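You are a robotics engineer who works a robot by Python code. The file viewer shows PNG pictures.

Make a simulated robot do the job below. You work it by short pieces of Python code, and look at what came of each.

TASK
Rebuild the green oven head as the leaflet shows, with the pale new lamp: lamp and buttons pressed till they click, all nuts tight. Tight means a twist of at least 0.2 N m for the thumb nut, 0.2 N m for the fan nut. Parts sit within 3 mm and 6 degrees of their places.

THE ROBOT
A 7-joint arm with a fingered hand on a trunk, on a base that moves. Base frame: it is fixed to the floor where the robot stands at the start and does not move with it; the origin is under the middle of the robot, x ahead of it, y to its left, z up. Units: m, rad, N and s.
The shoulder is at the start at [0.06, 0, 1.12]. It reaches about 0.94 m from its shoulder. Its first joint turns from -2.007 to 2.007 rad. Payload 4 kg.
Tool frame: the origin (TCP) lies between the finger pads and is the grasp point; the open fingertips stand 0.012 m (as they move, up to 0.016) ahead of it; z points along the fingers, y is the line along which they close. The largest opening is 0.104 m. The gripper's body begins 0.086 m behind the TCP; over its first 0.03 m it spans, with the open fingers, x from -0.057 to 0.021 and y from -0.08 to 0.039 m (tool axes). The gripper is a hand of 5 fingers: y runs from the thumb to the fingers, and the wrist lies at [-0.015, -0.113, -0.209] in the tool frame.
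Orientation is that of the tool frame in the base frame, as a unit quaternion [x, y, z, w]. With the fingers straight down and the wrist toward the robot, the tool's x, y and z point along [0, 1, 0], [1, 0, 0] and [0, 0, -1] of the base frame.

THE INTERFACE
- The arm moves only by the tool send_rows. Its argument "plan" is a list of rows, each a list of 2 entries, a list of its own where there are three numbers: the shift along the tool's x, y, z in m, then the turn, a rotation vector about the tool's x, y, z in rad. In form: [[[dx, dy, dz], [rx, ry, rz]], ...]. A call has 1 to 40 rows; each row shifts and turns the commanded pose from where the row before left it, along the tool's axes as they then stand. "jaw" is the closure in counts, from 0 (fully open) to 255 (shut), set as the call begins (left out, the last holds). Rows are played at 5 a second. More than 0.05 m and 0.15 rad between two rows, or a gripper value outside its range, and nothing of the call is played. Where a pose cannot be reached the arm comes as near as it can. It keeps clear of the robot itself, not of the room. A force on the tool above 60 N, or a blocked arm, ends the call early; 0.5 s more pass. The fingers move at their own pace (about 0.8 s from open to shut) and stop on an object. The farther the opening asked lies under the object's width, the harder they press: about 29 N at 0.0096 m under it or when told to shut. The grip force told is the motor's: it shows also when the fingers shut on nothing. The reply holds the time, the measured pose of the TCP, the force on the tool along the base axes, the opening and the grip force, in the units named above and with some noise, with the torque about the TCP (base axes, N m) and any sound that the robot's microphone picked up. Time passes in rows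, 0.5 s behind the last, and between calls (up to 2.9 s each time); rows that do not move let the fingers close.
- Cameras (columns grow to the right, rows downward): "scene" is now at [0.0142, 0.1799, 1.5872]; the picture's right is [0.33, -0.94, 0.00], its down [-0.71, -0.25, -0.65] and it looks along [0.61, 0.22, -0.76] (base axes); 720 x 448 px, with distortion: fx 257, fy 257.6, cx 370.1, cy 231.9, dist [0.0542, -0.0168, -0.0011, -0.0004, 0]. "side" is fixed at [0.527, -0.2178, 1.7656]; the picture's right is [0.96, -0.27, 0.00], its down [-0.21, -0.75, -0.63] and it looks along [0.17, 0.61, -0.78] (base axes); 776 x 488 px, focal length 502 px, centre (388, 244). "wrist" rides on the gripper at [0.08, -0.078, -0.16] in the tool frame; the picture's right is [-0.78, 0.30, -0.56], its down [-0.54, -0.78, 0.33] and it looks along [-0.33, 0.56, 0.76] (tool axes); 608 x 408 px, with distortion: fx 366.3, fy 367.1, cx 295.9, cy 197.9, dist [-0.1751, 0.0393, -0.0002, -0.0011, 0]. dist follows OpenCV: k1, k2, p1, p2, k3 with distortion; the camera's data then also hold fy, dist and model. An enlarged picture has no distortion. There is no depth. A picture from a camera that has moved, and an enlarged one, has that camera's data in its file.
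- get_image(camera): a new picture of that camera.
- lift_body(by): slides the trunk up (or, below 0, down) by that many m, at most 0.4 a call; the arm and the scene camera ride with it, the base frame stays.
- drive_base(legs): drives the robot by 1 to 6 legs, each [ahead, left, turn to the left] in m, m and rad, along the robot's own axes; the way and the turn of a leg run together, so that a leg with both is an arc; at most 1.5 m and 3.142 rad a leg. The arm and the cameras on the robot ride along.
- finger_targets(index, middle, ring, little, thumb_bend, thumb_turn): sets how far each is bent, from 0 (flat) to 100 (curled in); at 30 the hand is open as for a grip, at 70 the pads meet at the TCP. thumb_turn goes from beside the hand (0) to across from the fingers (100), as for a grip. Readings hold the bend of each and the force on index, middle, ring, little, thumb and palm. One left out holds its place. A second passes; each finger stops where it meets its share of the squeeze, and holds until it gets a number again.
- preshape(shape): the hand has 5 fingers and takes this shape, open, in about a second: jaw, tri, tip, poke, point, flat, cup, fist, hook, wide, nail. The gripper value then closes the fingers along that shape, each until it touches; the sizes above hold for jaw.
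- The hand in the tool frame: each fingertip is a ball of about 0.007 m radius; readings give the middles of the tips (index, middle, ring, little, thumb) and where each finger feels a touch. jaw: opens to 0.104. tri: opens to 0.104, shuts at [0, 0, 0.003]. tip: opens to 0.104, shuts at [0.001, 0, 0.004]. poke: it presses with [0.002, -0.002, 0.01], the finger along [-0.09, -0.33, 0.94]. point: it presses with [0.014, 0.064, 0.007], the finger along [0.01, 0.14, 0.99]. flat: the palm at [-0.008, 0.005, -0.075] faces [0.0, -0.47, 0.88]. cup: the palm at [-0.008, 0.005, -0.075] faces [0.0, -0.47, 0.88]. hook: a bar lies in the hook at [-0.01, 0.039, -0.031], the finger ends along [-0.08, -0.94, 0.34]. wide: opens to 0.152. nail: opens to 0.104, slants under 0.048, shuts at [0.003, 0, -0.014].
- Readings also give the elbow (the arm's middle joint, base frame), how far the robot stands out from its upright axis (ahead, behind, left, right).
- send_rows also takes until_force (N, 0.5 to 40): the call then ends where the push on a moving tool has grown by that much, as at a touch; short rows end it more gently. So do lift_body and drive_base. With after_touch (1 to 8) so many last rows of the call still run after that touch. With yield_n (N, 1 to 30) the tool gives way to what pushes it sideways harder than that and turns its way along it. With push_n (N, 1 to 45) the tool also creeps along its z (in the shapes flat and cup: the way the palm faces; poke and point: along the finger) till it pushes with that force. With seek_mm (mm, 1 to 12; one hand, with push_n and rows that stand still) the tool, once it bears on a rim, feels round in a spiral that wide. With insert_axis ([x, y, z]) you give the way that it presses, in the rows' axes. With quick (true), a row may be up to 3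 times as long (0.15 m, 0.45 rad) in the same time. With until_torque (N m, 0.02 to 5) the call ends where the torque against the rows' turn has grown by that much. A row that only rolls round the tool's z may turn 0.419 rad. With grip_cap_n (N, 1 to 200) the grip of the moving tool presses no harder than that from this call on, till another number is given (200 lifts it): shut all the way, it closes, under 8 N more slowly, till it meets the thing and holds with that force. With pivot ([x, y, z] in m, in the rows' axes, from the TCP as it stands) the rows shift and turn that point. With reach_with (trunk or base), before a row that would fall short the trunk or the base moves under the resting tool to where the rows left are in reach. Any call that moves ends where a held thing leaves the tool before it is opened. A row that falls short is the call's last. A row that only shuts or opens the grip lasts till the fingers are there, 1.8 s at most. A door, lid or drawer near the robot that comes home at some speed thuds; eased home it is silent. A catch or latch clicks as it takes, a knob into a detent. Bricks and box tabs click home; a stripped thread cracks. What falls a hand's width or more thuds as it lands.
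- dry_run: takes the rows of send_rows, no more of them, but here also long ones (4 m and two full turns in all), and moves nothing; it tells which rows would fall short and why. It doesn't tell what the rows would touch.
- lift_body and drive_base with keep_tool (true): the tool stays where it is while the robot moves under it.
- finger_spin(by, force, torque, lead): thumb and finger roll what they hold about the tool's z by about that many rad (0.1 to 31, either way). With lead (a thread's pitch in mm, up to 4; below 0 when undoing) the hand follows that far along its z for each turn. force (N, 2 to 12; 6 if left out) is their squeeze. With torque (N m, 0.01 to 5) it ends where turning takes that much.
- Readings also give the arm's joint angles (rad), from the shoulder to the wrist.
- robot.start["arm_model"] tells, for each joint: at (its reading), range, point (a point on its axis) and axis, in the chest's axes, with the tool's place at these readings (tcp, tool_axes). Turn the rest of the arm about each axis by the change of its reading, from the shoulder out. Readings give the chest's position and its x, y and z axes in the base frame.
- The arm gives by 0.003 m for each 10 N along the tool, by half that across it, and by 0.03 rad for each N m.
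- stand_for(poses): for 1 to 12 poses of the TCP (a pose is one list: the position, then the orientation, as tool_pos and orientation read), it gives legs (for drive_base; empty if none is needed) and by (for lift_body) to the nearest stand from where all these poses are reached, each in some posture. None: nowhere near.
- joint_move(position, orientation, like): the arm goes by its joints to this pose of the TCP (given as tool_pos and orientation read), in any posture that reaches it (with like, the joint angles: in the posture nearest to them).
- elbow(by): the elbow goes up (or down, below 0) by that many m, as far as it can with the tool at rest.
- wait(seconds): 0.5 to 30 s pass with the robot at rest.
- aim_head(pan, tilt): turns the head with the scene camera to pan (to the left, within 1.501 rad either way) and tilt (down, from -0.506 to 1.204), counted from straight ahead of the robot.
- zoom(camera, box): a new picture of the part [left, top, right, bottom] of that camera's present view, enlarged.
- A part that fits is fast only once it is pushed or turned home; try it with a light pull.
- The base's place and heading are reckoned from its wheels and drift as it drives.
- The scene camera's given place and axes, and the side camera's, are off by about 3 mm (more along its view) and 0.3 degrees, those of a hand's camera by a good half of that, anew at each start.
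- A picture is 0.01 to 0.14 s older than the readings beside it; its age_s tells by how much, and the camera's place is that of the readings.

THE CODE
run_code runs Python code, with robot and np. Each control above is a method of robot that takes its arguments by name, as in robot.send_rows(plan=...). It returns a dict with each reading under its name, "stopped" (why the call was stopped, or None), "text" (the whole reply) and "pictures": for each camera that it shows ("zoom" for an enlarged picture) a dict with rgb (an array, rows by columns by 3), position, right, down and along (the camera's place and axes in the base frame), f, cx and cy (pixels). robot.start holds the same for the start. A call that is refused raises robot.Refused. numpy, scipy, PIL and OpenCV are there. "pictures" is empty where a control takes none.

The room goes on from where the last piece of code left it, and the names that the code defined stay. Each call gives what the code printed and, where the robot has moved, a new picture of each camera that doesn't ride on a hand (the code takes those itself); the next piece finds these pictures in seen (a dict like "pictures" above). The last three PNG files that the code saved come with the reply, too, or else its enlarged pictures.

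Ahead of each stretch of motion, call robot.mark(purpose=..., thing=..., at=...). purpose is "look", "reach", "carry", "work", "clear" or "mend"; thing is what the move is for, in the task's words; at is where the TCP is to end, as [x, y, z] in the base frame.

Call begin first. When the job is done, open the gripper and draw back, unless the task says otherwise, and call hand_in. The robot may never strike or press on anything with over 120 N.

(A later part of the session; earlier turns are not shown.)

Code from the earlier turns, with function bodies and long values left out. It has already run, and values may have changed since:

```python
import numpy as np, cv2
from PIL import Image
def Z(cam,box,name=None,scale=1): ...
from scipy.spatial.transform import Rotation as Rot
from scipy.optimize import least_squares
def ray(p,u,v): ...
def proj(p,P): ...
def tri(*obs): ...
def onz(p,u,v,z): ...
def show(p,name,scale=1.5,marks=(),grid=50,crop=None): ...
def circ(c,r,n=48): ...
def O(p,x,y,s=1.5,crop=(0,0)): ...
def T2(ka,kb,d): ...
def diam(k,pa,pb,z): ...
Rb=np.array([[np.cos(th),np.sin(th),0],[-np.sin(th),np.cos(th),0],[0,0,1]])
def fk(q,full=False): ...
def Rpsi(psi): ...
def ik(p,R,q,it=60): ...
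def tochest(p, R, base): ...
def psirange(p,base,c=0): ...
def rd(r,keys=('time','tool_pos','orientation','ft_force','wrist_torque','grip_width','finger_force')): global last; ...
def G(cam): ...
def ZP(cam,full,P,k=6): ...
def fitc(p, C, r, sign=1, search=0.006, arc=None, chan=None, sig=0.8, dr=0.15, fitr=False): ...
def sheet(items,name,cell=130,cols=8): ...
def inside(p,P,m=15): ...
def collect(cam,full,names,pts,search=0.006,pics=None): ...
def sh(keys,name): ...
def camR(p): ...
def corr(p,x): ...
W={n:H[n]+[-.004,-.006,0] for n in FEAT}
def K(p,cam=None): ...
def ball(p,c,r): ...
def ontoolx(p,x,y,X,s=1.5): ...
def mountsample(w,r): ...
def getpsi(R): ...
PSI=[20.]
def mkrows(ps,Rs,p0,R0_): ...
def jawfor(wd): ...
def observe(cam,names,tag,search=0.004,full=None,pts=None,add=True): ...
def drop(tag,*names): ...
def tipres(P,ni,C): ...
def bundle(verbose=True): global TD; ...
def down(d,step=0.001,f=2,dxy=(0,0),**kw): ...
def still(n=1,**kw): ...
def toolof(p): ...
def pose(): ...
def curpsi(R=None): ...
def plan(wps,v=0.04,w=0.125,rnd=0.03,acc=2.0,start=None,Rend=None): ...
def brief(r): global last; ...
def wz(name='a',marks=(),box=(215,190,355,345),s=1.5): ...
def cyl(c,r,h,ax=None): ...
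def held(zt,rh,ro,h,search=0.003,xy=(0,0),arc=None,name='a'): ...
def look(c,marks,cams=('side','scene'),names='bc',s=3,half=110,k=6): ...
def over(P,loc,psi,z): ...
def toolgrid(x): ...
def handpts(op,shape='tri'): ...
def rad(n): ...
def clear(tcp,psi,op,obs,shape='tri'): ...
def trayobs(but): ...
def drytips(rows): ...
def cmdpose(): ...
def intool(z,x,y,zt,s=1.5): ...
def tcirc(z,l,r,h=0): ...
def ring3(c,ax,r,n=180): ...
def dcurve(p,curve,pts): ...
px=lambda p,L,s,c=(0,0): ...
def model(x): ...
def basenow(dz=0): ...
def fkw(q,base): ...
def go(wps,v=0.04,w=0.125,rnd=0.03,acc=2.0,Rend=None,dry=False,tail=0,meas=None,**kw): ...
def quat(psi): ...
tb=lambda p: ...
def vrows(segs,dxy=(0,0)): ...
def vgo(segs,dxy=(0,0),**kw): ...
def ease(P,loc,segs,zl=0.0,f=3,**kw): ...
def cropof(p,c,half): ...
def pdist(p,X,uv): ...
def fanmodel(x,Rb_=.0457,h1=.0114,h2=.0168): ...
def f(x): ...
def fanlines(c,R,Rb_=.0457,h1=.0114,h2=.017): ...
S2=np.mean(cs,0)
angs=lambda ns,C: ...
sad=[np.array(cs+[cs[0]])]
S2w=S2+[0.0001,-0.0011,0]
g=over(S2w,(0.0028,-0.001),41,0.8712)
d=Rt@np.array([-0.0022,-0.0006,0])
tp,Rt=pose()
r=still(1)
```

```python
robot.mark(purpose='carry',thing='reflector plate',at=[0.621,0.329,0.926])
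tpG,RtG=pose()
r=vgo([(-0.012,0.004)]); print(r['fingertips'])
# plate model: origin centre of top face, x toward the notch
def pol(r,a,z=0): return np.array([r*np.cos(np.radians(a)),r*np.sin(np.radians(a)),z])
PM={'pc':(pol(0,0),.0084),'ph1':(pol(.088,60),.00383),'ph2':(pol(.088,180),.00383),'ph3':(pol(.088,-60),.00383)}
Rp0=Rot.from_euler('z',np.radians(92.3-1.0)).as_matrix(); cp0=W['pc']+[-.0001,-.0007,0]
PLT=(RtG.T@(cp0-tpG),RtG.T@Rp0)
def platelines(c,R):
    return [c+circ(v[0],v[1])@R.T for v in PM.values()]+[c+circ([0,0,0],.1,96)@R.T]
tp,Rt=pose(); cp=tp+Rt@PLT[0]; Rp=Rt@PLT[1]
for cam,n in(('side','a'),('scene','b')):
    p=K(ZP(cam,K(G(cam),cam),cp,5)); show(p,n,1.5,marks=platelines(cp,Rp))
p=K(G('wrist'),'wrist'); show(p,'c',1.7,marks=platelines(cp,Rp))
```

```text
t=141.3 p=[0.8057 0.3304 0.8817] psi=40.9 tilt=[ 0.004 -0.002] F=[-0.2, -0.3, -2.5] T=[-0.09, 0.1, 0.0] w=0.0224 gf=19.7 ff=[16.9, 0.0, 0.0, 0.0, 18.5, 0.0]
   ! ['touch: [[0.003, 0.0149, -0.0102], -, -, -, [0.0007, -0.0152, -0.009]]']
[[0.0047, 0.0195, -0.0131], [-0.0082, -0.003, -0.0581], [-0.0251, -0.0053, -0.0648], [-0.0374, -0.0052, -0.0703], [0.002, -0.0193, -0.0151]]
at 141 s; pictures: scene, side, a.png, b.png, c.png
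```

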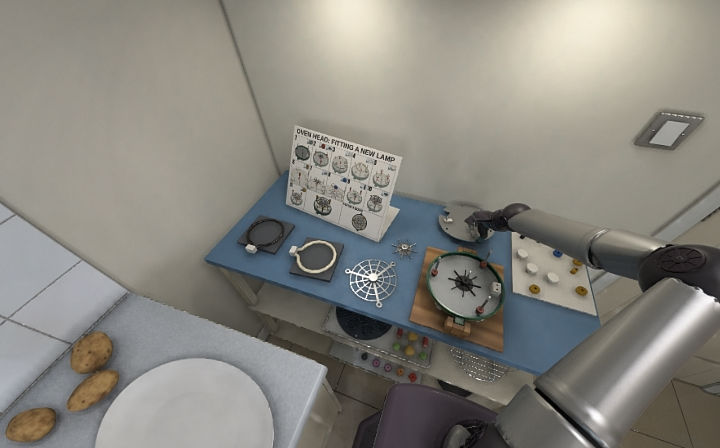

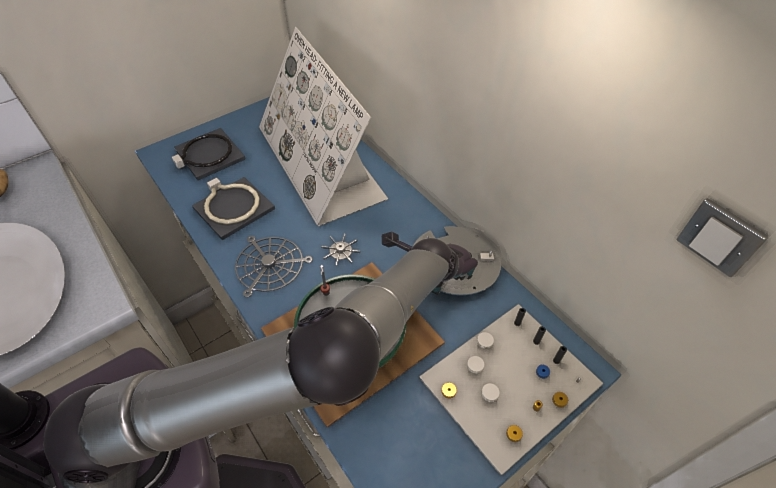

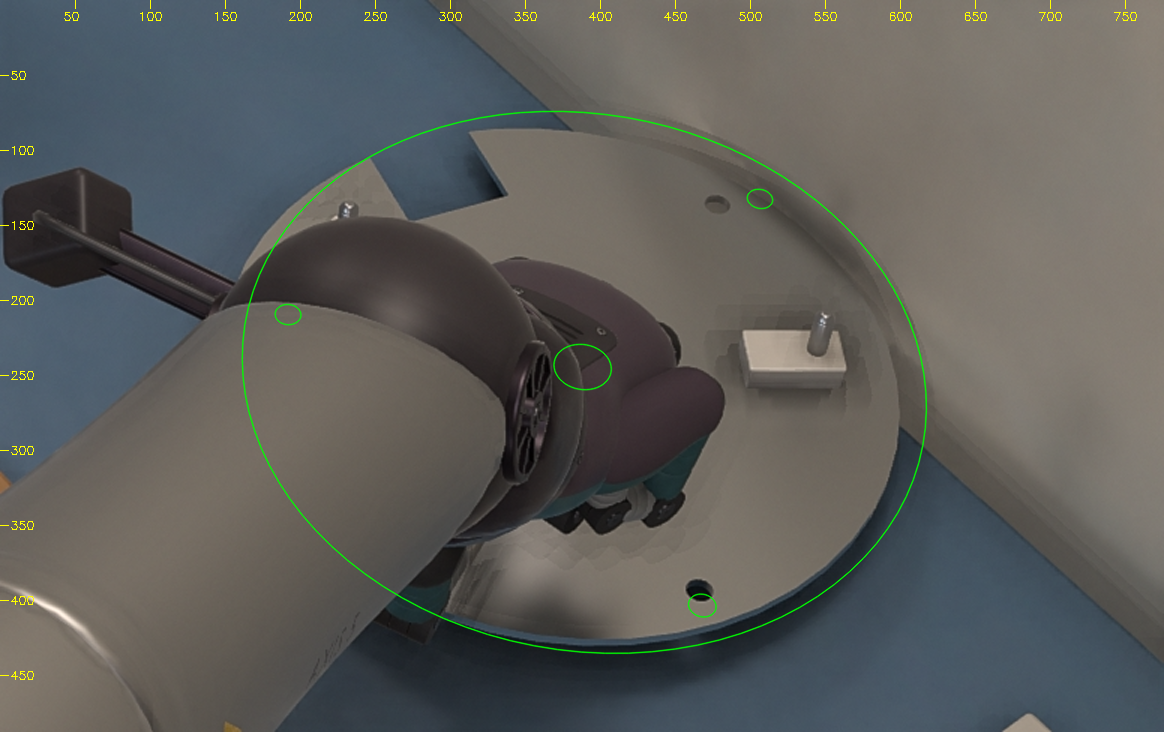

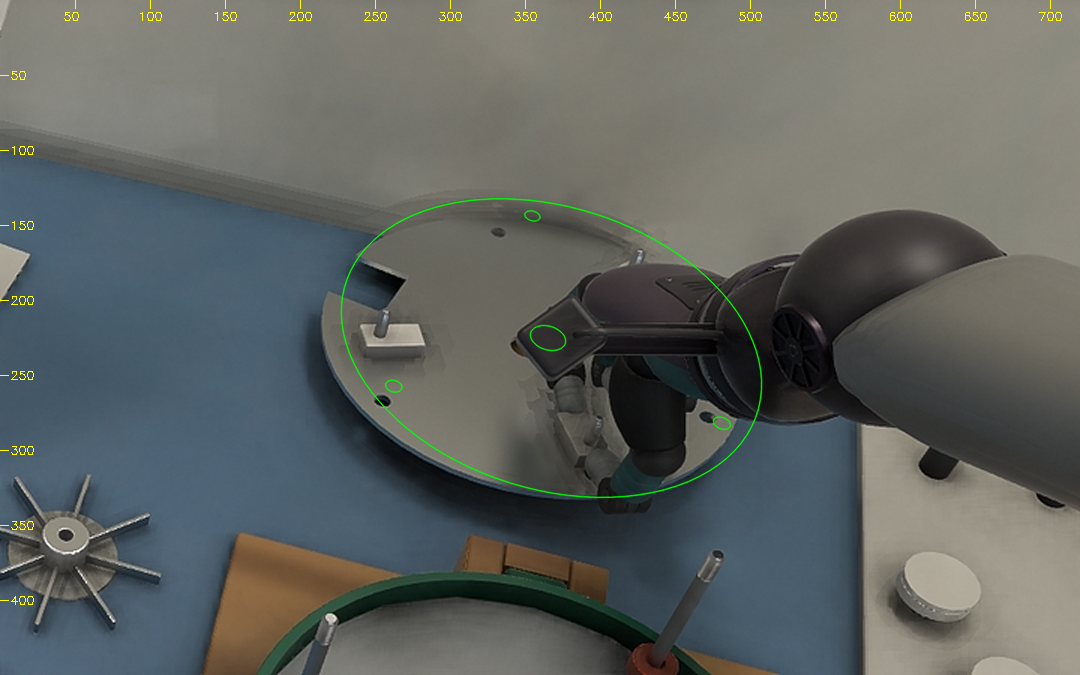

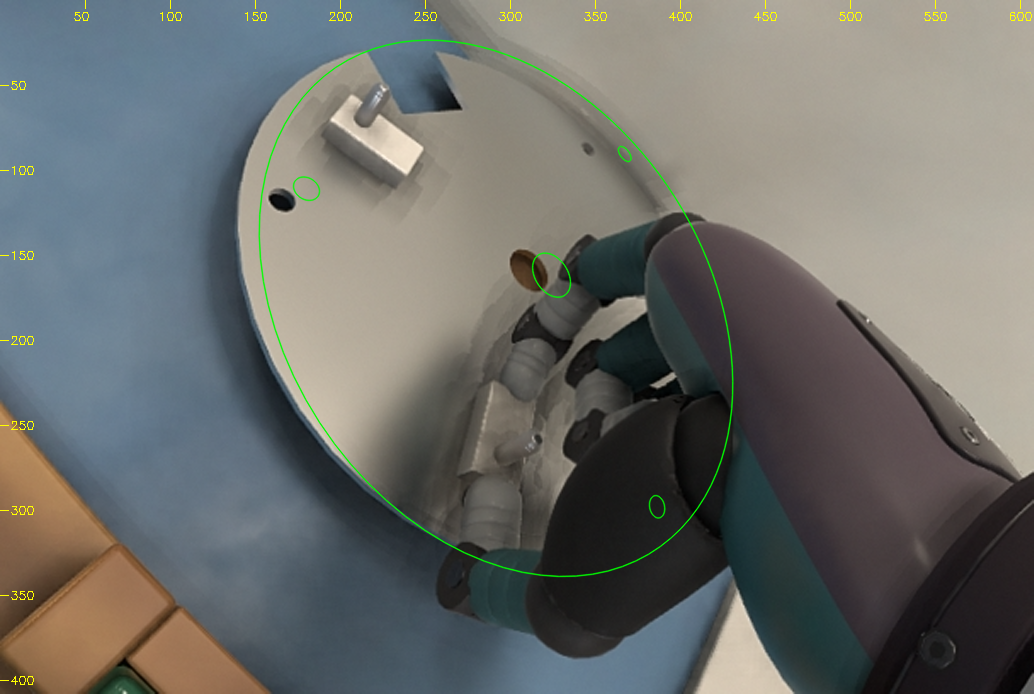

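```python
def fitc3(p,C,R,r,sign=1,search=0.002,sig=0.8):
    # circle fit in the plane R (pose of the circle), by moving the camera into that frame
    q=dict(p); q['position']=R.T@(p['position']-C)
    for k in('right','down','along'): q[k]=R.T@p[k]
    c,s,rr=fitc(q,np.zeros(3),r,sign,search,sig=sig); return C+R@c,s
def rigid(obs,c0,R0_,M,prior=None):
    def f(x):
        R=Rot.from_rotvec(x[3:]).as_matrix()@R0_; out=[]
        for p,n,uv,sg in obs: out+=list(pdist(p,c0+x[:3]+R@M[n][0],uv)/sg)
        if prior: out+=list(x/np.repeat(prior,3))
        return np.array(out)
    o=least_squares(f,np.zeros(6),x_scale=[.001]*3+[.01]*3,loss='soft_l1',f_scale=1.5)
    return c0+o.x[:3],Rot.from_rotvec(o.x[3:]).as_matrix()@R0_,o.fun
ps_=K(ZP('side',K(G('side'),'side'),cp,5)); pc_=K(ZP('scene',K(G('scene'),'scene'),cp,5)); pw_=K(G('wrist'),'wrist')
obs=[(ps_,n,np.array(O(ps_,x,y)[1:]),.3) for n,x,y in[('ph3',717,204),('ph2',699,590)]]+[(pc_,n,np.array(O(pc_,x,y)[1:]),.3) for n,x,y in[('ph3',499,232),('ph1',382,401),('ph2',708,417)]]+[(pw_,n,np.array(O(pw_,x,y,1.7)[1:]),.8) for n,x,y in[('ph1',282,200),('pc',529,271),('ph3',588,149)]]
cp,Rp,e=rigid(obs,cp,Rp,PM); print(cp,np.round(e,1))
def report(cp,Rp):
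    tp,Rt=pose(); n=Rt.T@Rp[:,2]
    print('centre',cp,'yaw',np.degrees(np.arctan2(Rp[1,0],Rp[0,0])).round(2),'normal',Rp[:,2],'| tool: centre',Rt.T@(cp-tp),'normal',n,'yaw',(np.degrees(np.arctan2(Rp[1,0],Rp[0,0]))-getpsi(Rt)).round(2))
    return (Rt.T@(cp-tp),Rt.T@Rp)
print(PLT[0]); PLT=report(cp,Rp)
print([ (cp+Rp@pol(.1,a))[2].round(4) for a in range(0,360,45)])
```

```text
[0.852  0.3831 0.8841] [ 0.3  0.4  0.  -0.1  0.3 -0.5  0.6  0.   0.1  0.  -1.6 -0.4 -2.  -0.8 -2.1 -0.3]
[ 0.0043  0.0669 -0.0081]
centre [0.852  0.3831 0.8841] yaw 95.32 normal [0.0442 0.0588 0.9973] | tool: centre [ 0.0115  0.068  -0.0009] normal [ 0.0129  0.0679 -0.9976] yaw 54.46
[np.float64(0.8786), np.float64(0.8837), np.float64(0.889), np.float64(0.8914), np.float64(0.8895), np.float64(0.8844), np.float64(0.8791), np.float64(0.8767)]
at 141 s; pictures: 513_zoom.png, 515_zoom.png
```

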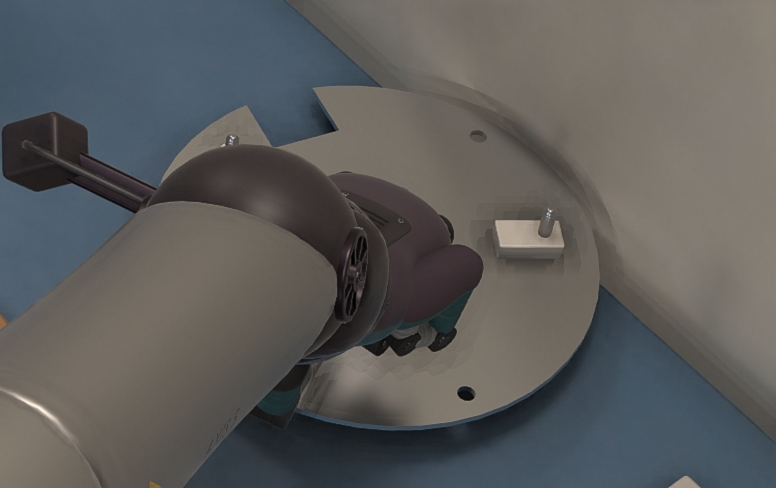

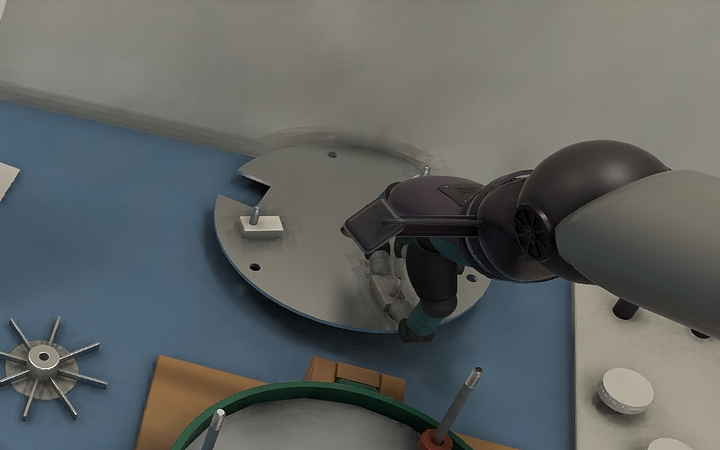

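```python
def platefit(guess=None,cams=('side','scene','wrist'),names=None,search=0.003,M=None,minscore=2.5,name='obs',skip=(),sgw=.6):
    M=M or PM; tp,Rt=pose(); L=guess or PLT; c=tp+Rt@L[0]; R=Rt@L[1]; pics={}
    for cam in cams:
        full=K(G(cam),cam)
        pics[cam]=[K(ZP(cam,full,c,5.5))] if cam!='wrist' else None
        if cam=='wrist': wf=full
    obs=[];items=[]
    for cam in cams:
        for n in (names or M):
            if (cam,n) in skip: continue
            X=c+R@M[n][0]
            if cam=='wrist':
                if not inside(wf,X,10): continue
                p=K(ZP('wrist',wf,X,4))
            else:
                p=pics[cam][0]
                if not inside(p,X,20): p=K(ZP(cam,K(G(cam),cam),X,6))
            Xc,s=fitc3(p,X,R,M[n][1],M[n][2] if len(M[n])>2 else 1,search)
            items.append((p,Xc,M[n][1],f'{cam} {n} {s:.1f}'))
            if s>minscore: obs.append((p,n,proj(p,Xc),.3 if cam!='wrist' else sgw))
    sheet(items,name,cols=6,cell=150)
    c,R,e=rigid(obs,c,R,M,prior=(.01,.1)); print([(o[0]['cam'],o[1]) for o in obs],np.round(e[:-6],1))
    return c,R,obs
tp,Rt=pose()
r=go([[tp[0]-.006,tp[1]-.004,tp[2]+0.016,41]],v=0.008,Rend=[-0.068,0.013,0]); print(r['fingertips'])
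cp,Rp,obs=platefit(search=0.005); L1=report(cp,Rp)
```

```text
t=142.5 p=[0.8014 0.3283 0.8988] psi=40.9 tilt=[-0.066  0.015] F=[-0.2, 0.0, -3.2] T=[-0.14, 0.12, 0.0] w=0.0218 gf=20.1 ff=[17.3, 0.0, 0.0, 0.1, 19.8, 0.1]
   ! ['touch: [[0.003, 0.0149, -0.0112], -, -, -, [0.0004, -0.0149, -0.0096]]']
   q [0.588, 1.049, 0.815, 1.496, -1.101, 0.278, 0.326]
[[0.0047, 0.0195, -0.0131], [-0.0082, -0.003, -0.0581], [-0.0251, -0.0053, -0.0648], [-0.0374, -0.0052, -0.0703], [0.002, -0.0193, -0.0151]]
[('side', 'ph2'), ('side', 'ph3'), ('scene', 'pc'), ('scene', 'ph1'), ('scene', 'ph2'), ('scene', 'ph3'), ('wrist', 'pc'), ('wrist', 'ph1'), ('wrist', 'ph3')] [  0.3  -2.   -0.4   0.7   2.5  -0.7   0.3   1.4 -17.7   1.2   0.3   0.4   3.5  -3.3   0.3  -0.3  -0.   -0.4]
centre [0.8457 0.3797 0.9047] yaw 95.67 normal [0.011  0.0143 0.9998] | tool: centre [ 0.0105  0.068  -0.0015] normal [ 0.0188  0.0833 -0.9963] yaw 54.7
at 142 s; pictures: scene, side, obs.png
```

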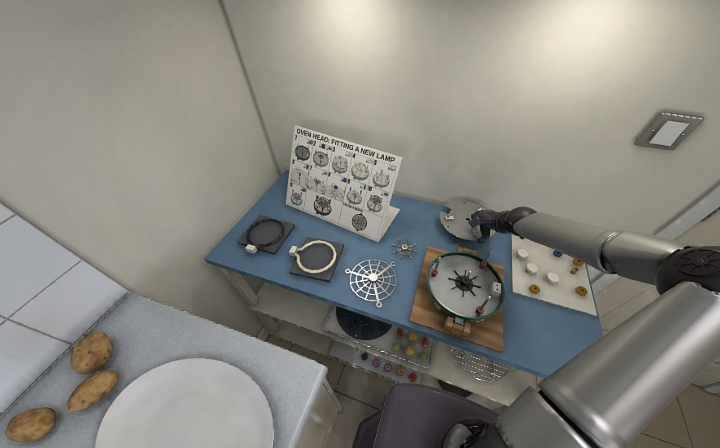

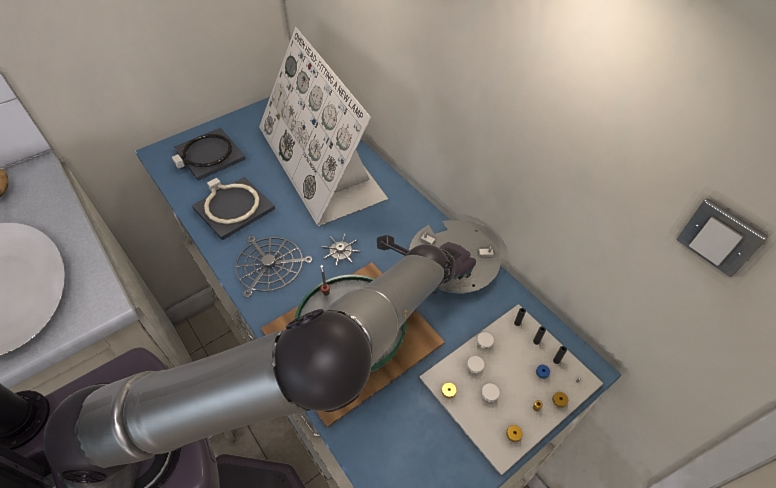

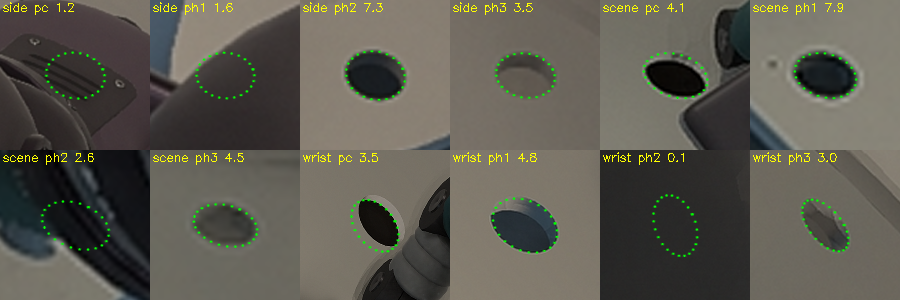

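```python
box=[130,10,370,330]
wa=Z('wrist',box)
r=brief(robot.wait(seconds=2)); print(r['fingertips'])
wb_=Z('wrist',box)
def shift(a,b,u,v,h=22):
    A=cv2.cvtColor(a['rgb'],cv2.COLOR_RGB2GRAY).astype(np.float32); B=cv2.cvtColor(b['rgb'],cv2.COLOR_RGB2GRAY).astype(np.float32)
    u,v=int(u),int(v); T=A[v-h:v+h,u-h:u+h]; S=B[max(v-h-12,0):v+h+12,max(u-h-12,0):u+h+12]
    m=cv2.matchTemplate(cv2.resize(S,None,fx=4,fy=4,interpolation=cv2.INTER_CUBIC),cv2.resize(T,None,fx=4,fy=4,interpolation=cv2.INTER_CUBIC),cv2.TM_CCOEFF_NORMED)
    y,x=np.unravel_index(m.argmax(),m.shape); return x/4-(u-h-max(u-h-12,0)),y/4-(v-h-max(v-h-12,0))
ka=K(wa,'wrist')
for n,X in[('ph1',PM['ph1'][0]),('sad1',pol(.07,35.6,.008)),('pc',PM['pc'][0]),('sad2',pol(.07,130,.008))]:
    Xw=cp+Rp@X; u,v=proj(ka,Xw); print(n,np.array(shift(wa,wb_,u,v))*np.linalg.norm(Xw-ka['position'])/ka['f']*1000)
Image.fromarray(np.hstack([wa['rgb'],wb_['rgb']])).save('a.png')
```

```text
t=144.5 p=[0.8015 0.3282 0.8989] psi=40.9 tilt=[-0.066  0.015] F=[0.5, 0.1, -2.8] T=[-0.16, 0.14, -0.03] w=0.0214 gf=20.3 ff=[16.7, 0.1, 0.0, 0.1, 17.7, 0.0]
   ! ['mean force: [0.21, -0.11, -2.83]', 'touch: [[0.0034, 0.0144, -0.0114], -, -, -, [0.0003, -0.0143, -0.0093]]']
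[[0.0047, 0.0195, -0.0131], [-0.0082, -0.003, -0.0581], [-0.0251, -0.0053, -0.0648], [-0.0374, -0.0052, -0.0703], [0.0031, -0.0203, -0.0148]]
ph1 [ 1.8319 -2.0474]
sad1 [ 2.7334 -0.9507]
pc [0.8936 0.6383]
sad2 [-0.5054  0.2022]
at 144 s; pictures: scene, side, a.png
```

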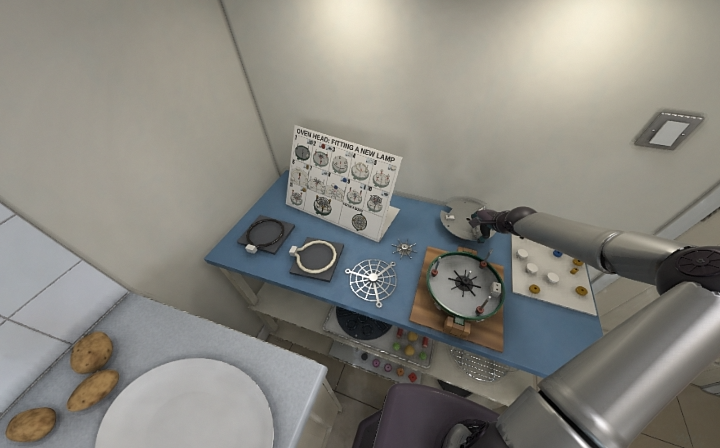

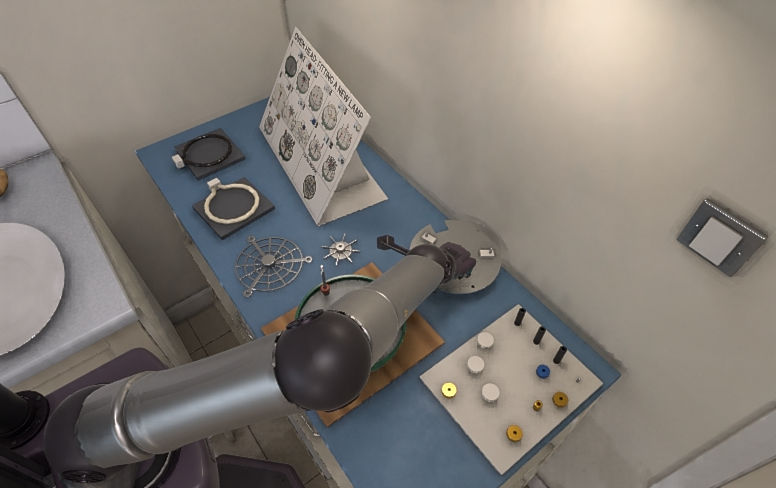

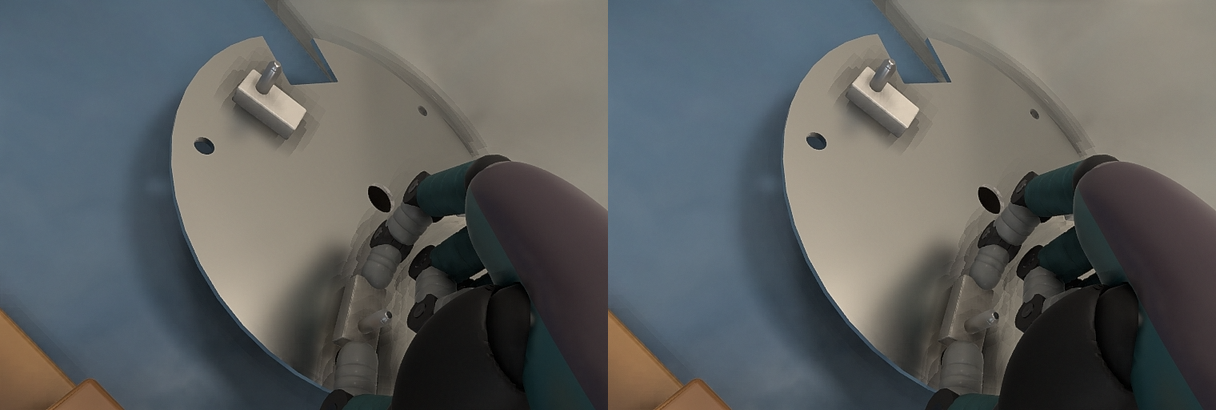

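```python
skip={('side','pc'),('side','ph1'),('scene','ph2'),('wrist','ph2'),('scene','pc')}
cp,Rp,obs=platefit(L1,search=0.005,skip=skip); L2=report(cp,Rp)
wa=Z('wrist',box)
r=brief(robot.wait(seconds=1.5)); print(r['fingertips'])
wb_=Z('wrist',box); ka=K(wa,'wrist')
for n,X in[('ph1',PM['ph1'][0]),('sad1',pol(.07,35.6,.008)),('pc',PM['pc'][0]),('sad2',pol(.07,130,.008))]:
    Xw=cp+Rp@X; u,v=proj(ka,Xw); print(n,np.array(shift(wa,wb_,u,v))*np.linalg.norm(Xw-ka['position'])/ka['f']*1000)
cp,Rp,obs=platefit(L2,search=0.005,skip=skip); L3=report(cp,Rp)
z=wz('a',[],box=(230,170,360,310),s=1.6)
```

```text
[('side', 'ph2'), ('side', 'ph3'), ('scene', 'ph1'), ('scene', 'ph3'), ('wrist', 'pc'), ('wrist', 'ph1'), ('wrist', 'ph3')] [-0.1  0.4  0.1  0.3 -0.1  0.9 -0.   0.3  3.3 -3.   0.6 -0.9 -0.2 -0.8]
centre [0.8468 0.379  0.9041] yaw 94.22 normal [ 0.0229 -0.0157  0.9996] | tool: centre [ 0.0094  0.0684 -0.0009] normal [-0.0113  0.0723 -0.9973] yaw 53.27
t=146.0 p=[0.8015 0.3282 0.8989] psi=40.9 tilt=[-0.066  0.015] F=[-0.7, -0.5, -2.5] T=[-0.13, 0.12, 0.01] w=0.0214 gf=19.8 ff=[16.8, 0.1, 0.1, 0.1, 17.8, 0.0]
   ! ['mean force: [0.1, -0.14, -2.88]', 'touch: [[0.0033, 0.014, -0.011], -, -, -, [-0.0005, -0.0142, -0.0083]]']
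[[0.0047, 0.0195, -0.0131], [-0.0082, -0.003, -0.0581], [-0.0251, -0.0053, -0.0648], [-0.0374, -0.0052, -0.0703], [0.0031, -0.0203, -0.0148]]
ph1 [0. 0.]
sad1 [0. 0.]
pc [0. 0.]
sad2 [0. 0.]
[('side', 'ph2'), ('side', 'ph3'), ('scene', 'ph1'), ('scene', 'ph3'), ('wrist', 'pc'), ('wrist', 'ph1'), ('wrist', 'ph3')] [-0.2  0.4  0.1  0.1 -0.1  0.8 -0.1  0.4  3.  -3.2  0.7 -0.7 -0.1 -0.6]
centre [0.8468 0.3791 0.9041] yaw 94.21 normal [ 0.0232 -0.0165  0.9996] | tool: centre [ 0.0093  0.0683 -0.0009] normal [-0.0122  0.072  -0.9973] yaw 53.26
at 146 s; pictures: scene, side, obs.png, a.png
```

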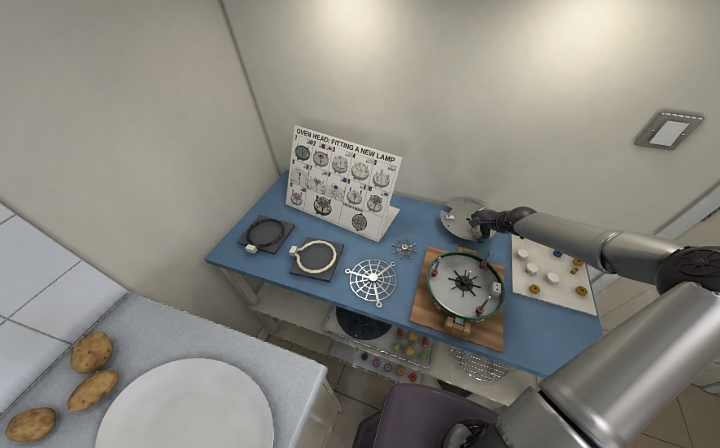

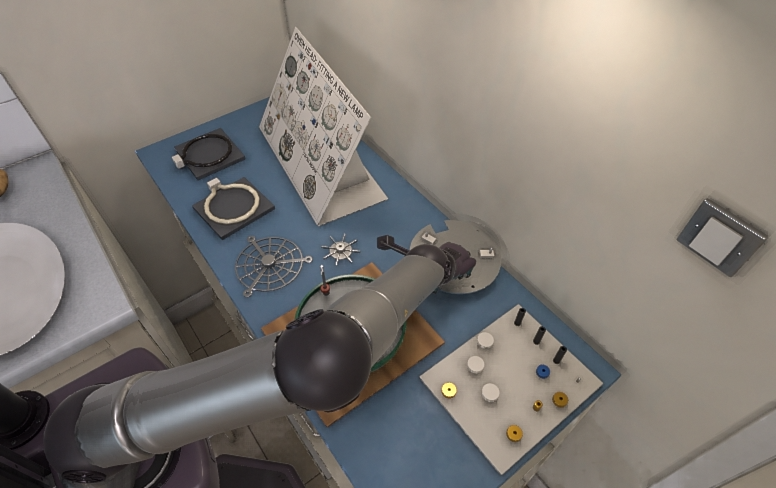

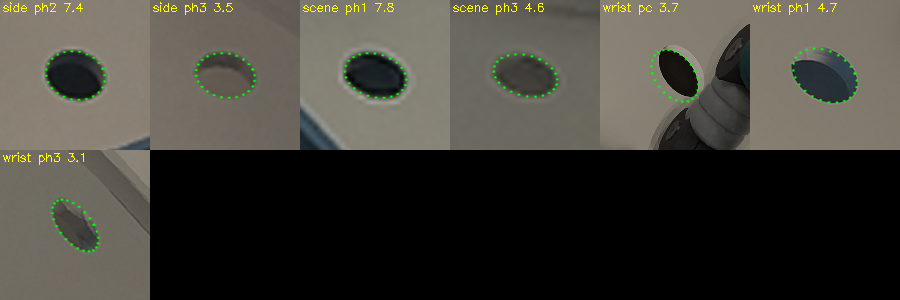

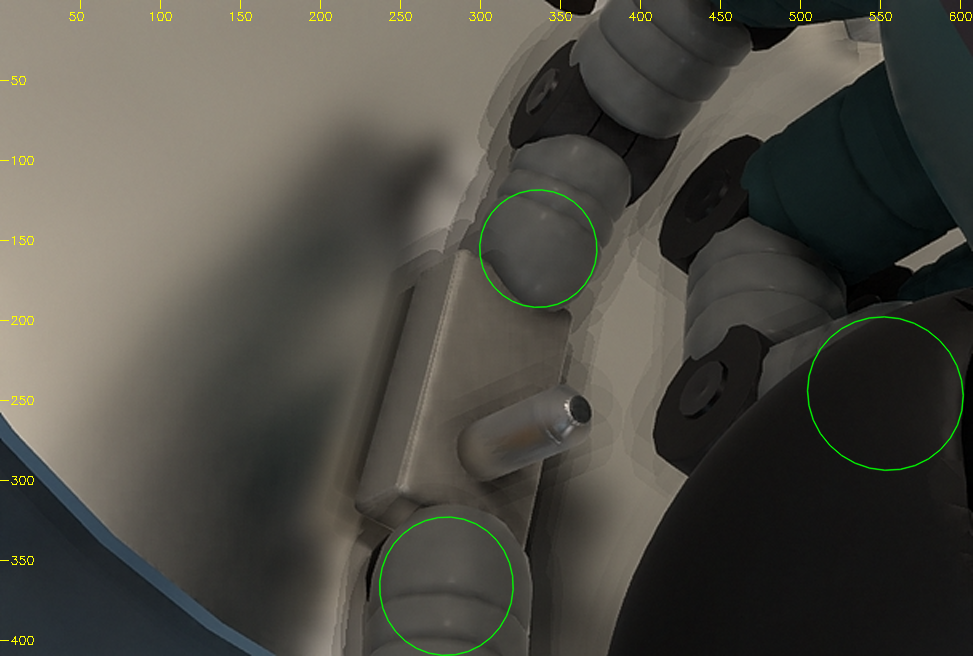

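```python
sdk=K(robot.start['pictures']['side'],'side'); sck=K(robot.start['pictures']['scene'],'sc0')
for n,a_,b_ in[('leaf top right',(319,139),(370.5,117)),('leaf bottom right',(320,222),(319,224)),('leaf top left',(198,128),(295.5,27))]:
    X,e=tri((sck,*a_),(sdk,*b_)); print(n,X,Rb@X,np.round(e,3))
def objpath(wps,L,v=0.03,w=0.095,rnd=0.06,acc=3,level=True):
    # move a held object (pose L in tool) through waypoints (x,y,z,yaw) of its own origin, levelling it on the way
    pc,Rc=cmdpose(); c0=pc+Rc@L[0]; R0_=Rc@L[1]; y0=np.degrees(np.arctan2(R0_[1,0],R0_[0,0]))
    wps=[list(x) for x in wps]
    _,X=plan(wps,v,w,rnd,acc,start=(c0,Rpsi(y0)))
    e0=Rot.from_matrix(Rot.from_euler('z',y0,degrees=True).as_matrix().T@R0_).as_rotvec(); ps=[];Rs=[]
    for i,x in enumerate(X):
        t=min(1,(i+1)/min(len(X),10)) if level else 0
        Ro=Rot.from_euler('z',x[3],degrees=True).as_matrix()@Rot.from_rotvec(e0*(1-t)).as_matrix()
        R=Ro@L[1].T; Rs.append(R); ps.append(x[:3]-R@L[0])
    return mkrows(ps,Rs,pc,Rc),ps,Rs
HC=np.mean([W[n] for n in['postF','postL','postN']],0)+[-.0002,-.0002,0]
wps=[[cp[0]-.02,cp[1]-.01,1.045,80],[HC[0]+.02,HC[1]+.01,1.05,-55],[HC[0],HC[1],1.035,-69]]
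rows,ps,Rs=objpath(wps,L3,v=0.028,w=0.1); print(len(rows),max(np.linalg.norm(r_[0]) for r_ in rows),max(np.linalg.norm(r_[1]) for r_ in rows))
print(robot.dry_run(plan=rows[:40])['text'])
q=np.array(last['joint angles']); b=basenow()
for p_,R_ in list(zip(ps,Rs))[::3]:
    q,e=ik(*tochest(p_,R_,b),q); pts=fkw(q,b)[2]; print((Rb@p_).round(3),round(getpsi(R_)),q.round(2),'elbow',(Rb@pts[3]).round(2),'wrist',(Rb@pts[5]).round(2))
```

```text
leaf top right [0.7219 0.6083 1.1262] [0.893  0.3061 1.1262] [0.002 0.002]
leaf bottom right [0.5793 0.5759 0.8704] [0.7484 0.3274 0.8704] [0.002 0.002]
leaf top left [0.6329 1.0207 1.1266] [0.9592 0.7228 1.1266] [0.001 0.001]
33 0.028431409075176 0.09958546654005292
every row is in reach
fingertips at the last pose, as now bent (base frame): [[0.611, 0.313, 1.043], [0.613, 0.34, 1.087], [0.601, 0.352, 1.094], [0.591, 0.359, 1.1], [0.63, 0.347, 1.043]]
[0.865 0.016 0.905] 40 [ 0.58  1.03  0.8   1.5  -1.1   0.28  0.35] elbow [ 0.49 -0.17  1.3 ] wrist [ 0.75 -0.04  1.11]
[0.851 0.023 0.972] 34 [ 0.55  0.82  0.78  1.58 -1.05  0.33  0.53] elbow [ 0.46 -0.14  1.36] wrist [ 0.73 -0.02  1.17]
[0.821 0.039 1.027] 18 [ 0.35  0.56  0.58  1.69 -1.05  0.41  0.95] elbow [ 0.42 -0.07  1.42] wrist [0.69 0.03 1.23]
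[0.792 0.059 1.039] 1 [ 0.1   0.47  0.42  1.73 -1.12  0.62  1.39] elbow [ 0.4  -0.02  1.43] wrist [0.67 0.09 1.24]
[0.769 0.077 1.041] -16 [-0.06  0.48  0.38  1.71 -1.09  0.89  1.68] elbow [0.4  0.   1.43] wrist [0.66 0.14 1.24]
[0.752 0.093 1.042] -33 [-0.17  0.53  0.36  1.62 -1.01  1.15  1.91] elbow [0.42 0.03 1.42] wrist [0.67 0.19 1.24]
[0.739 0.104 1.042] -50 [-0.25  0.6   0.33  1.5  -0.9   1.39  2.1 ] elbow [0.43 0.04 1.41] wrist [0.69 0.22 1.24]
[0.728 0.11  1.043] -67 [-0.29  0.68  0.3   1.36 -0.78  1.58  2.27] elbow [0.45 0.06 1.39] wrist [0.71 0.24 1.24]
[0.718 0.109 1.043] -84 [-0.3   0.74  0.27  1.25 -0.65  1.74  2.45] elbow [0.47 0.06 1.38] wrist [0.74 0.24 1.24]
[0.708 0.103 1.042] -101 [-0.28  0.79  0.23  1.17 -0.5   1.85  2.65] elbow [0.48 0.06 1.37] wrist [0.77 0.22 1.24]
[0.697 0.091 1.034] -118 [-0.23  0.81  0.2   1.15 -0.35  1.89  2.85] elbow [0.49 0.05 1.36] wrist [0.79 0.18 1.23]
at 146 s; pictures: scene, side
```

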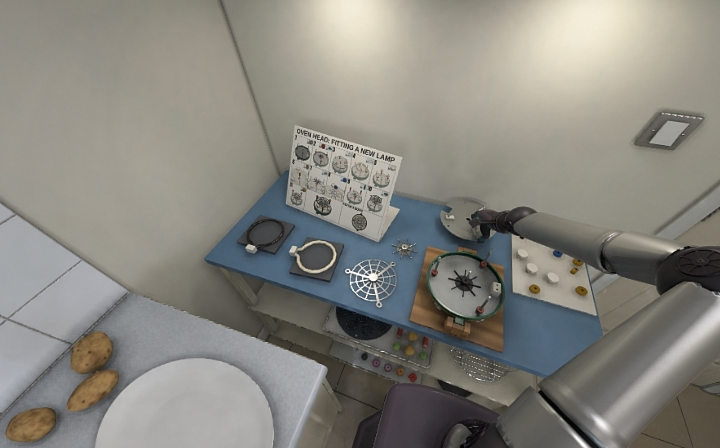

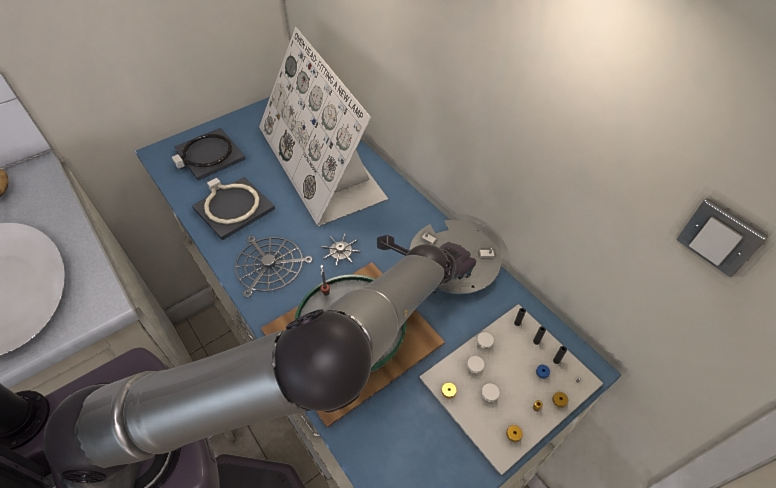

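```python
r=robot.send_rows(plan=rows); PSI[0]=-122; brief(r); print(r['joint angles'],r['fingertips'])
tp,Rt=pose(); cp=tp+Rt@L3[0]; Rp=Rt@L3[1]
posts=[circ(W[n],.002) for n in('postF','postL','postN')]
for cam,n in(('side','a'),('scene','b')):
    p=K(ZP(cam,K(G(cam),cam),cp,4)); show(p,n,1.5,marks=platelines(cp,Rp)+posts)
p=K(G('wrist'),'wrist'); show(p,'c',1.7,marks=platelines(cp,Rp)+posts)
```

```text
t=153.4 p=[0.6148 0.3321 1.0291] psi=-122.3 tilt=[-0.078 -0.017] F=[-0.5, -0.9, -1.8] T=[0.08, -0.03, -0.01] w=0.0215 gf=20.1 ff=[16.0, 0.0, 0.1, 0.0, 15.8, 0.0]
   ! ['touch: [[0.0009, 0.0143, -0.0075], -, -, -, [0.0016, -0.0157, -0.006]]']
[-0.346, 0.808, -0.045, 1.15, -0.19, 1.869, 2.796] [[0.0052, 0.0183, -0.0138], [-0.0082, -0.003, -0.0581], [-0.0251, -0.0053, -0.0648], [-0.0374, -0.0052, -0.0703], [0.0042, -0.0206, -0.0139]]
at 153 s; pictures: scene, side, a.png, b.png, c.png
```

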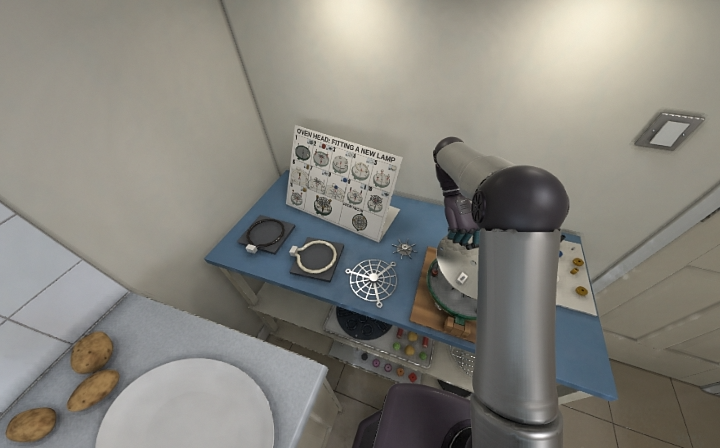

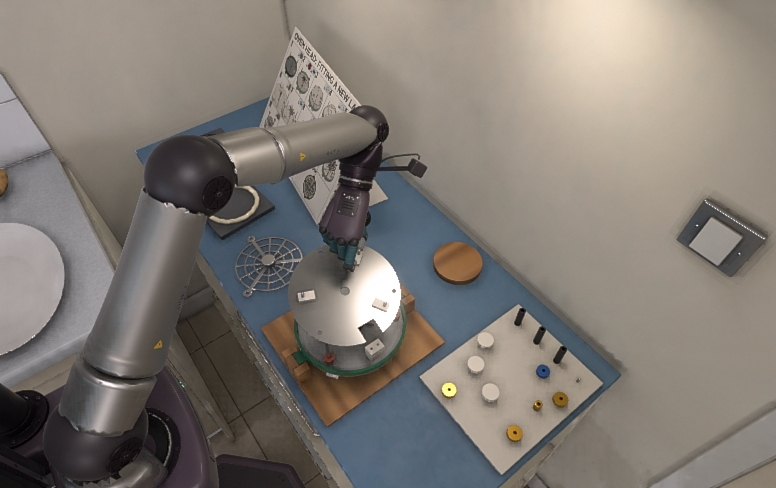

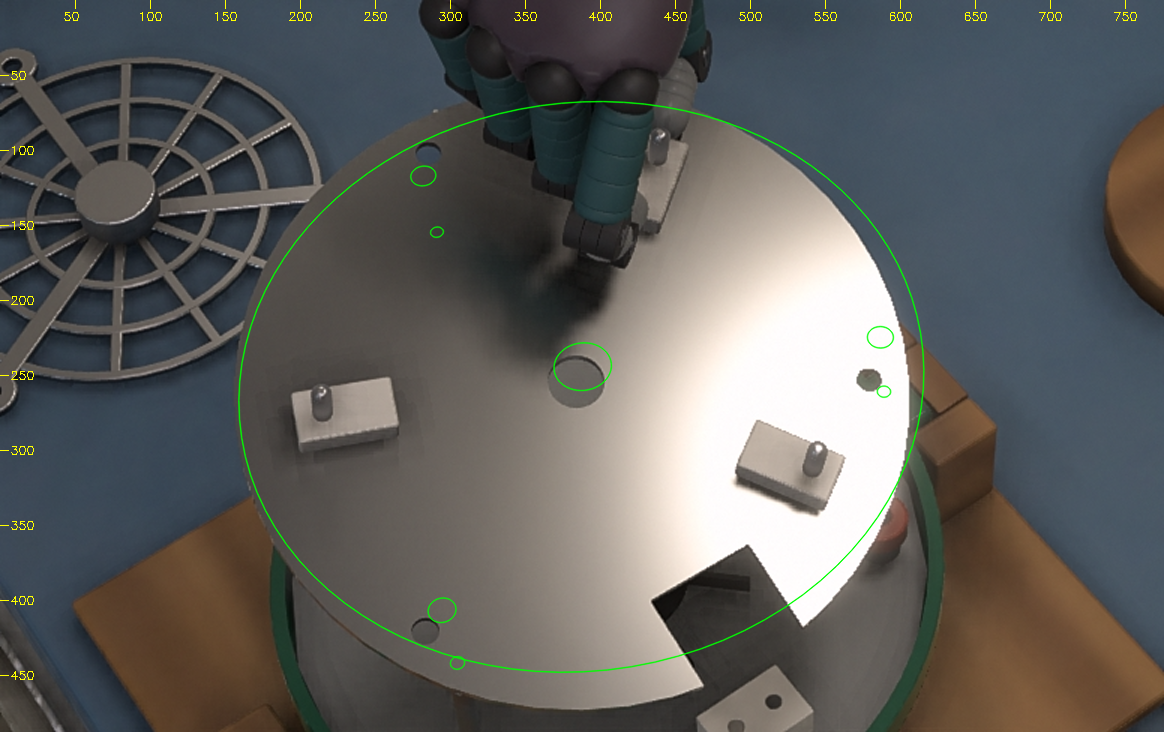

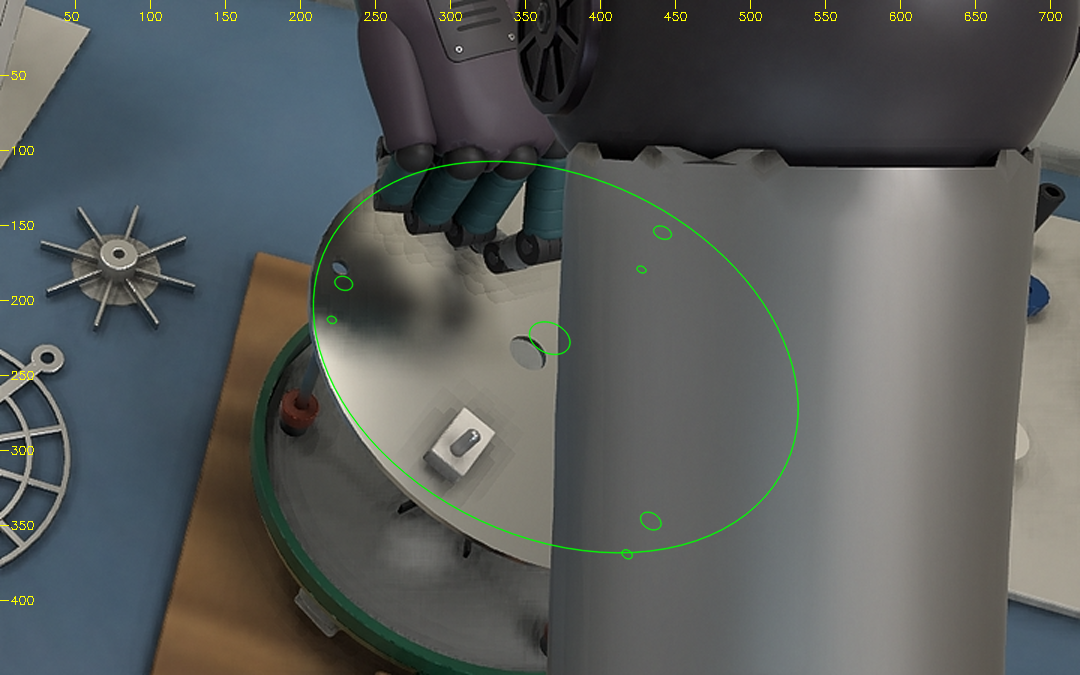

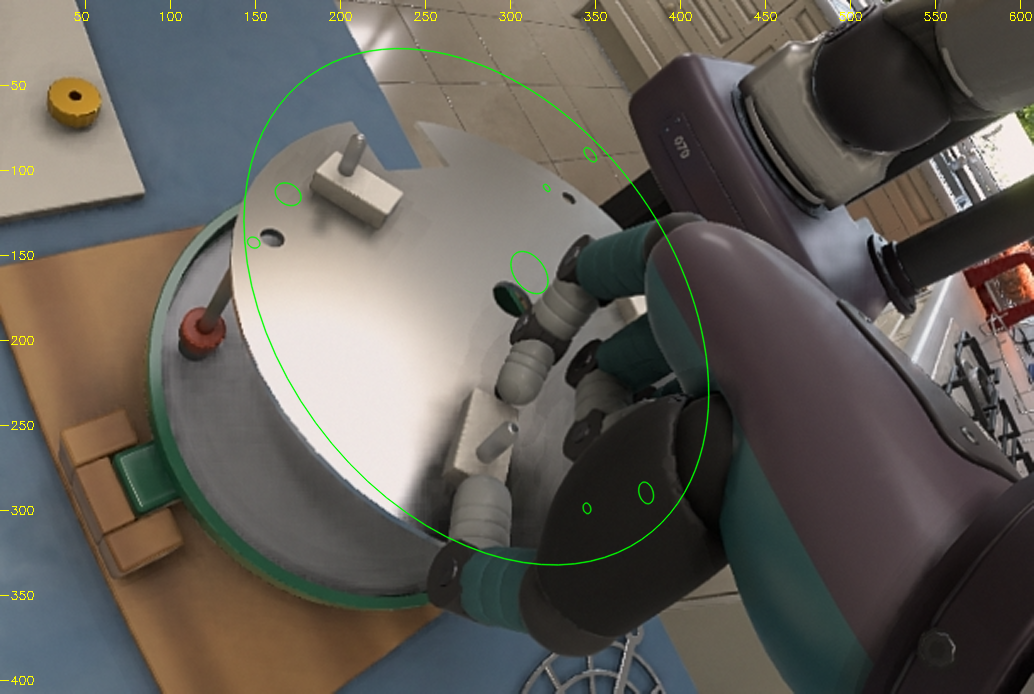

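```python
ps_=K(ZP('side',K(G('side'),'side'),cp,4)); pc_=K(ZP('scene',K(G('scene'),'scene'),cp,4)); pw_=K(G('wrist'),'wrist')
obs=[(ps_,n,np.array(O(ps_,x,y)[1:]),.3) for n,x,y in[('ph2',428,153),('pc',576,381),('ph1',869,379),('ph3',425,631)]]+[(pc_,n,np.array(O(pc_,x,y)[1:]),.3) for n,x,y in[('ph2',339,268),('pc',528,352)]]+[(pw_,n,np.array(O(pw_,x,y,1.7)[1:]),.8) for n,x,y in[('ph1',272,238),('pc',512,299),('ph3',568,198)]]
cp,Rp,e=rigid(obs,cp,Rp,PM); print(np.round(e,1)); L4=report(cp,Rp)
def holes(cp,Rp):
    for h,n in(('ph1','postF'),('ph2','postL'),('ph3','postN'),('pc','shaft')):
        X=cp+Rp@PM[h][0]; print(h,n,np.round((X-W[n]-[-.0002,-.0002,0])*1000,1))
holes(cp,Rp)
tp,Rt=pose()
for nm,X in dict(inner=pol(.0536,129.7,.0078),outer=pol(.082,129.7,.0078)).items(): print(nm,Rt.T@(cp+Rp@X-tp))
z=wz('a',[],box=(230,170,360,310),s=1.6)
pp=look(tp+[0,0,.012],[],s=4,half=90)
```

```text
[ 0.1  1.2 -0.   0.1 -0.2 -0.6  0.3 -0.8  2.  -0.3 -0.6  0.6  0.3 -0.   0.3  0.6  0.7  0.5]
centre [0.5845 0.2742 1.0216] yaw -71.9 normal [ 0.0626 -0.1955  0.9787] | tool: centre [0.0055 0.0644 0.0127] normal [ 0.1445  0.2062 -0.9678] yaw 50.35
ph1 postF [-4.   1.8  6.5]
ph2 postL [ 2.   4.8 33.5]
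ph3 postN [-6.5  9.2  6.3]
pc shaft [-2.8  5.2 41.5]
inner [ 0.0071  0.0136 -0.0059]
outer [ 0.0073 -0.0142 -0.0118]
at 153 s; pictures: a.png, b.png, c.png
```

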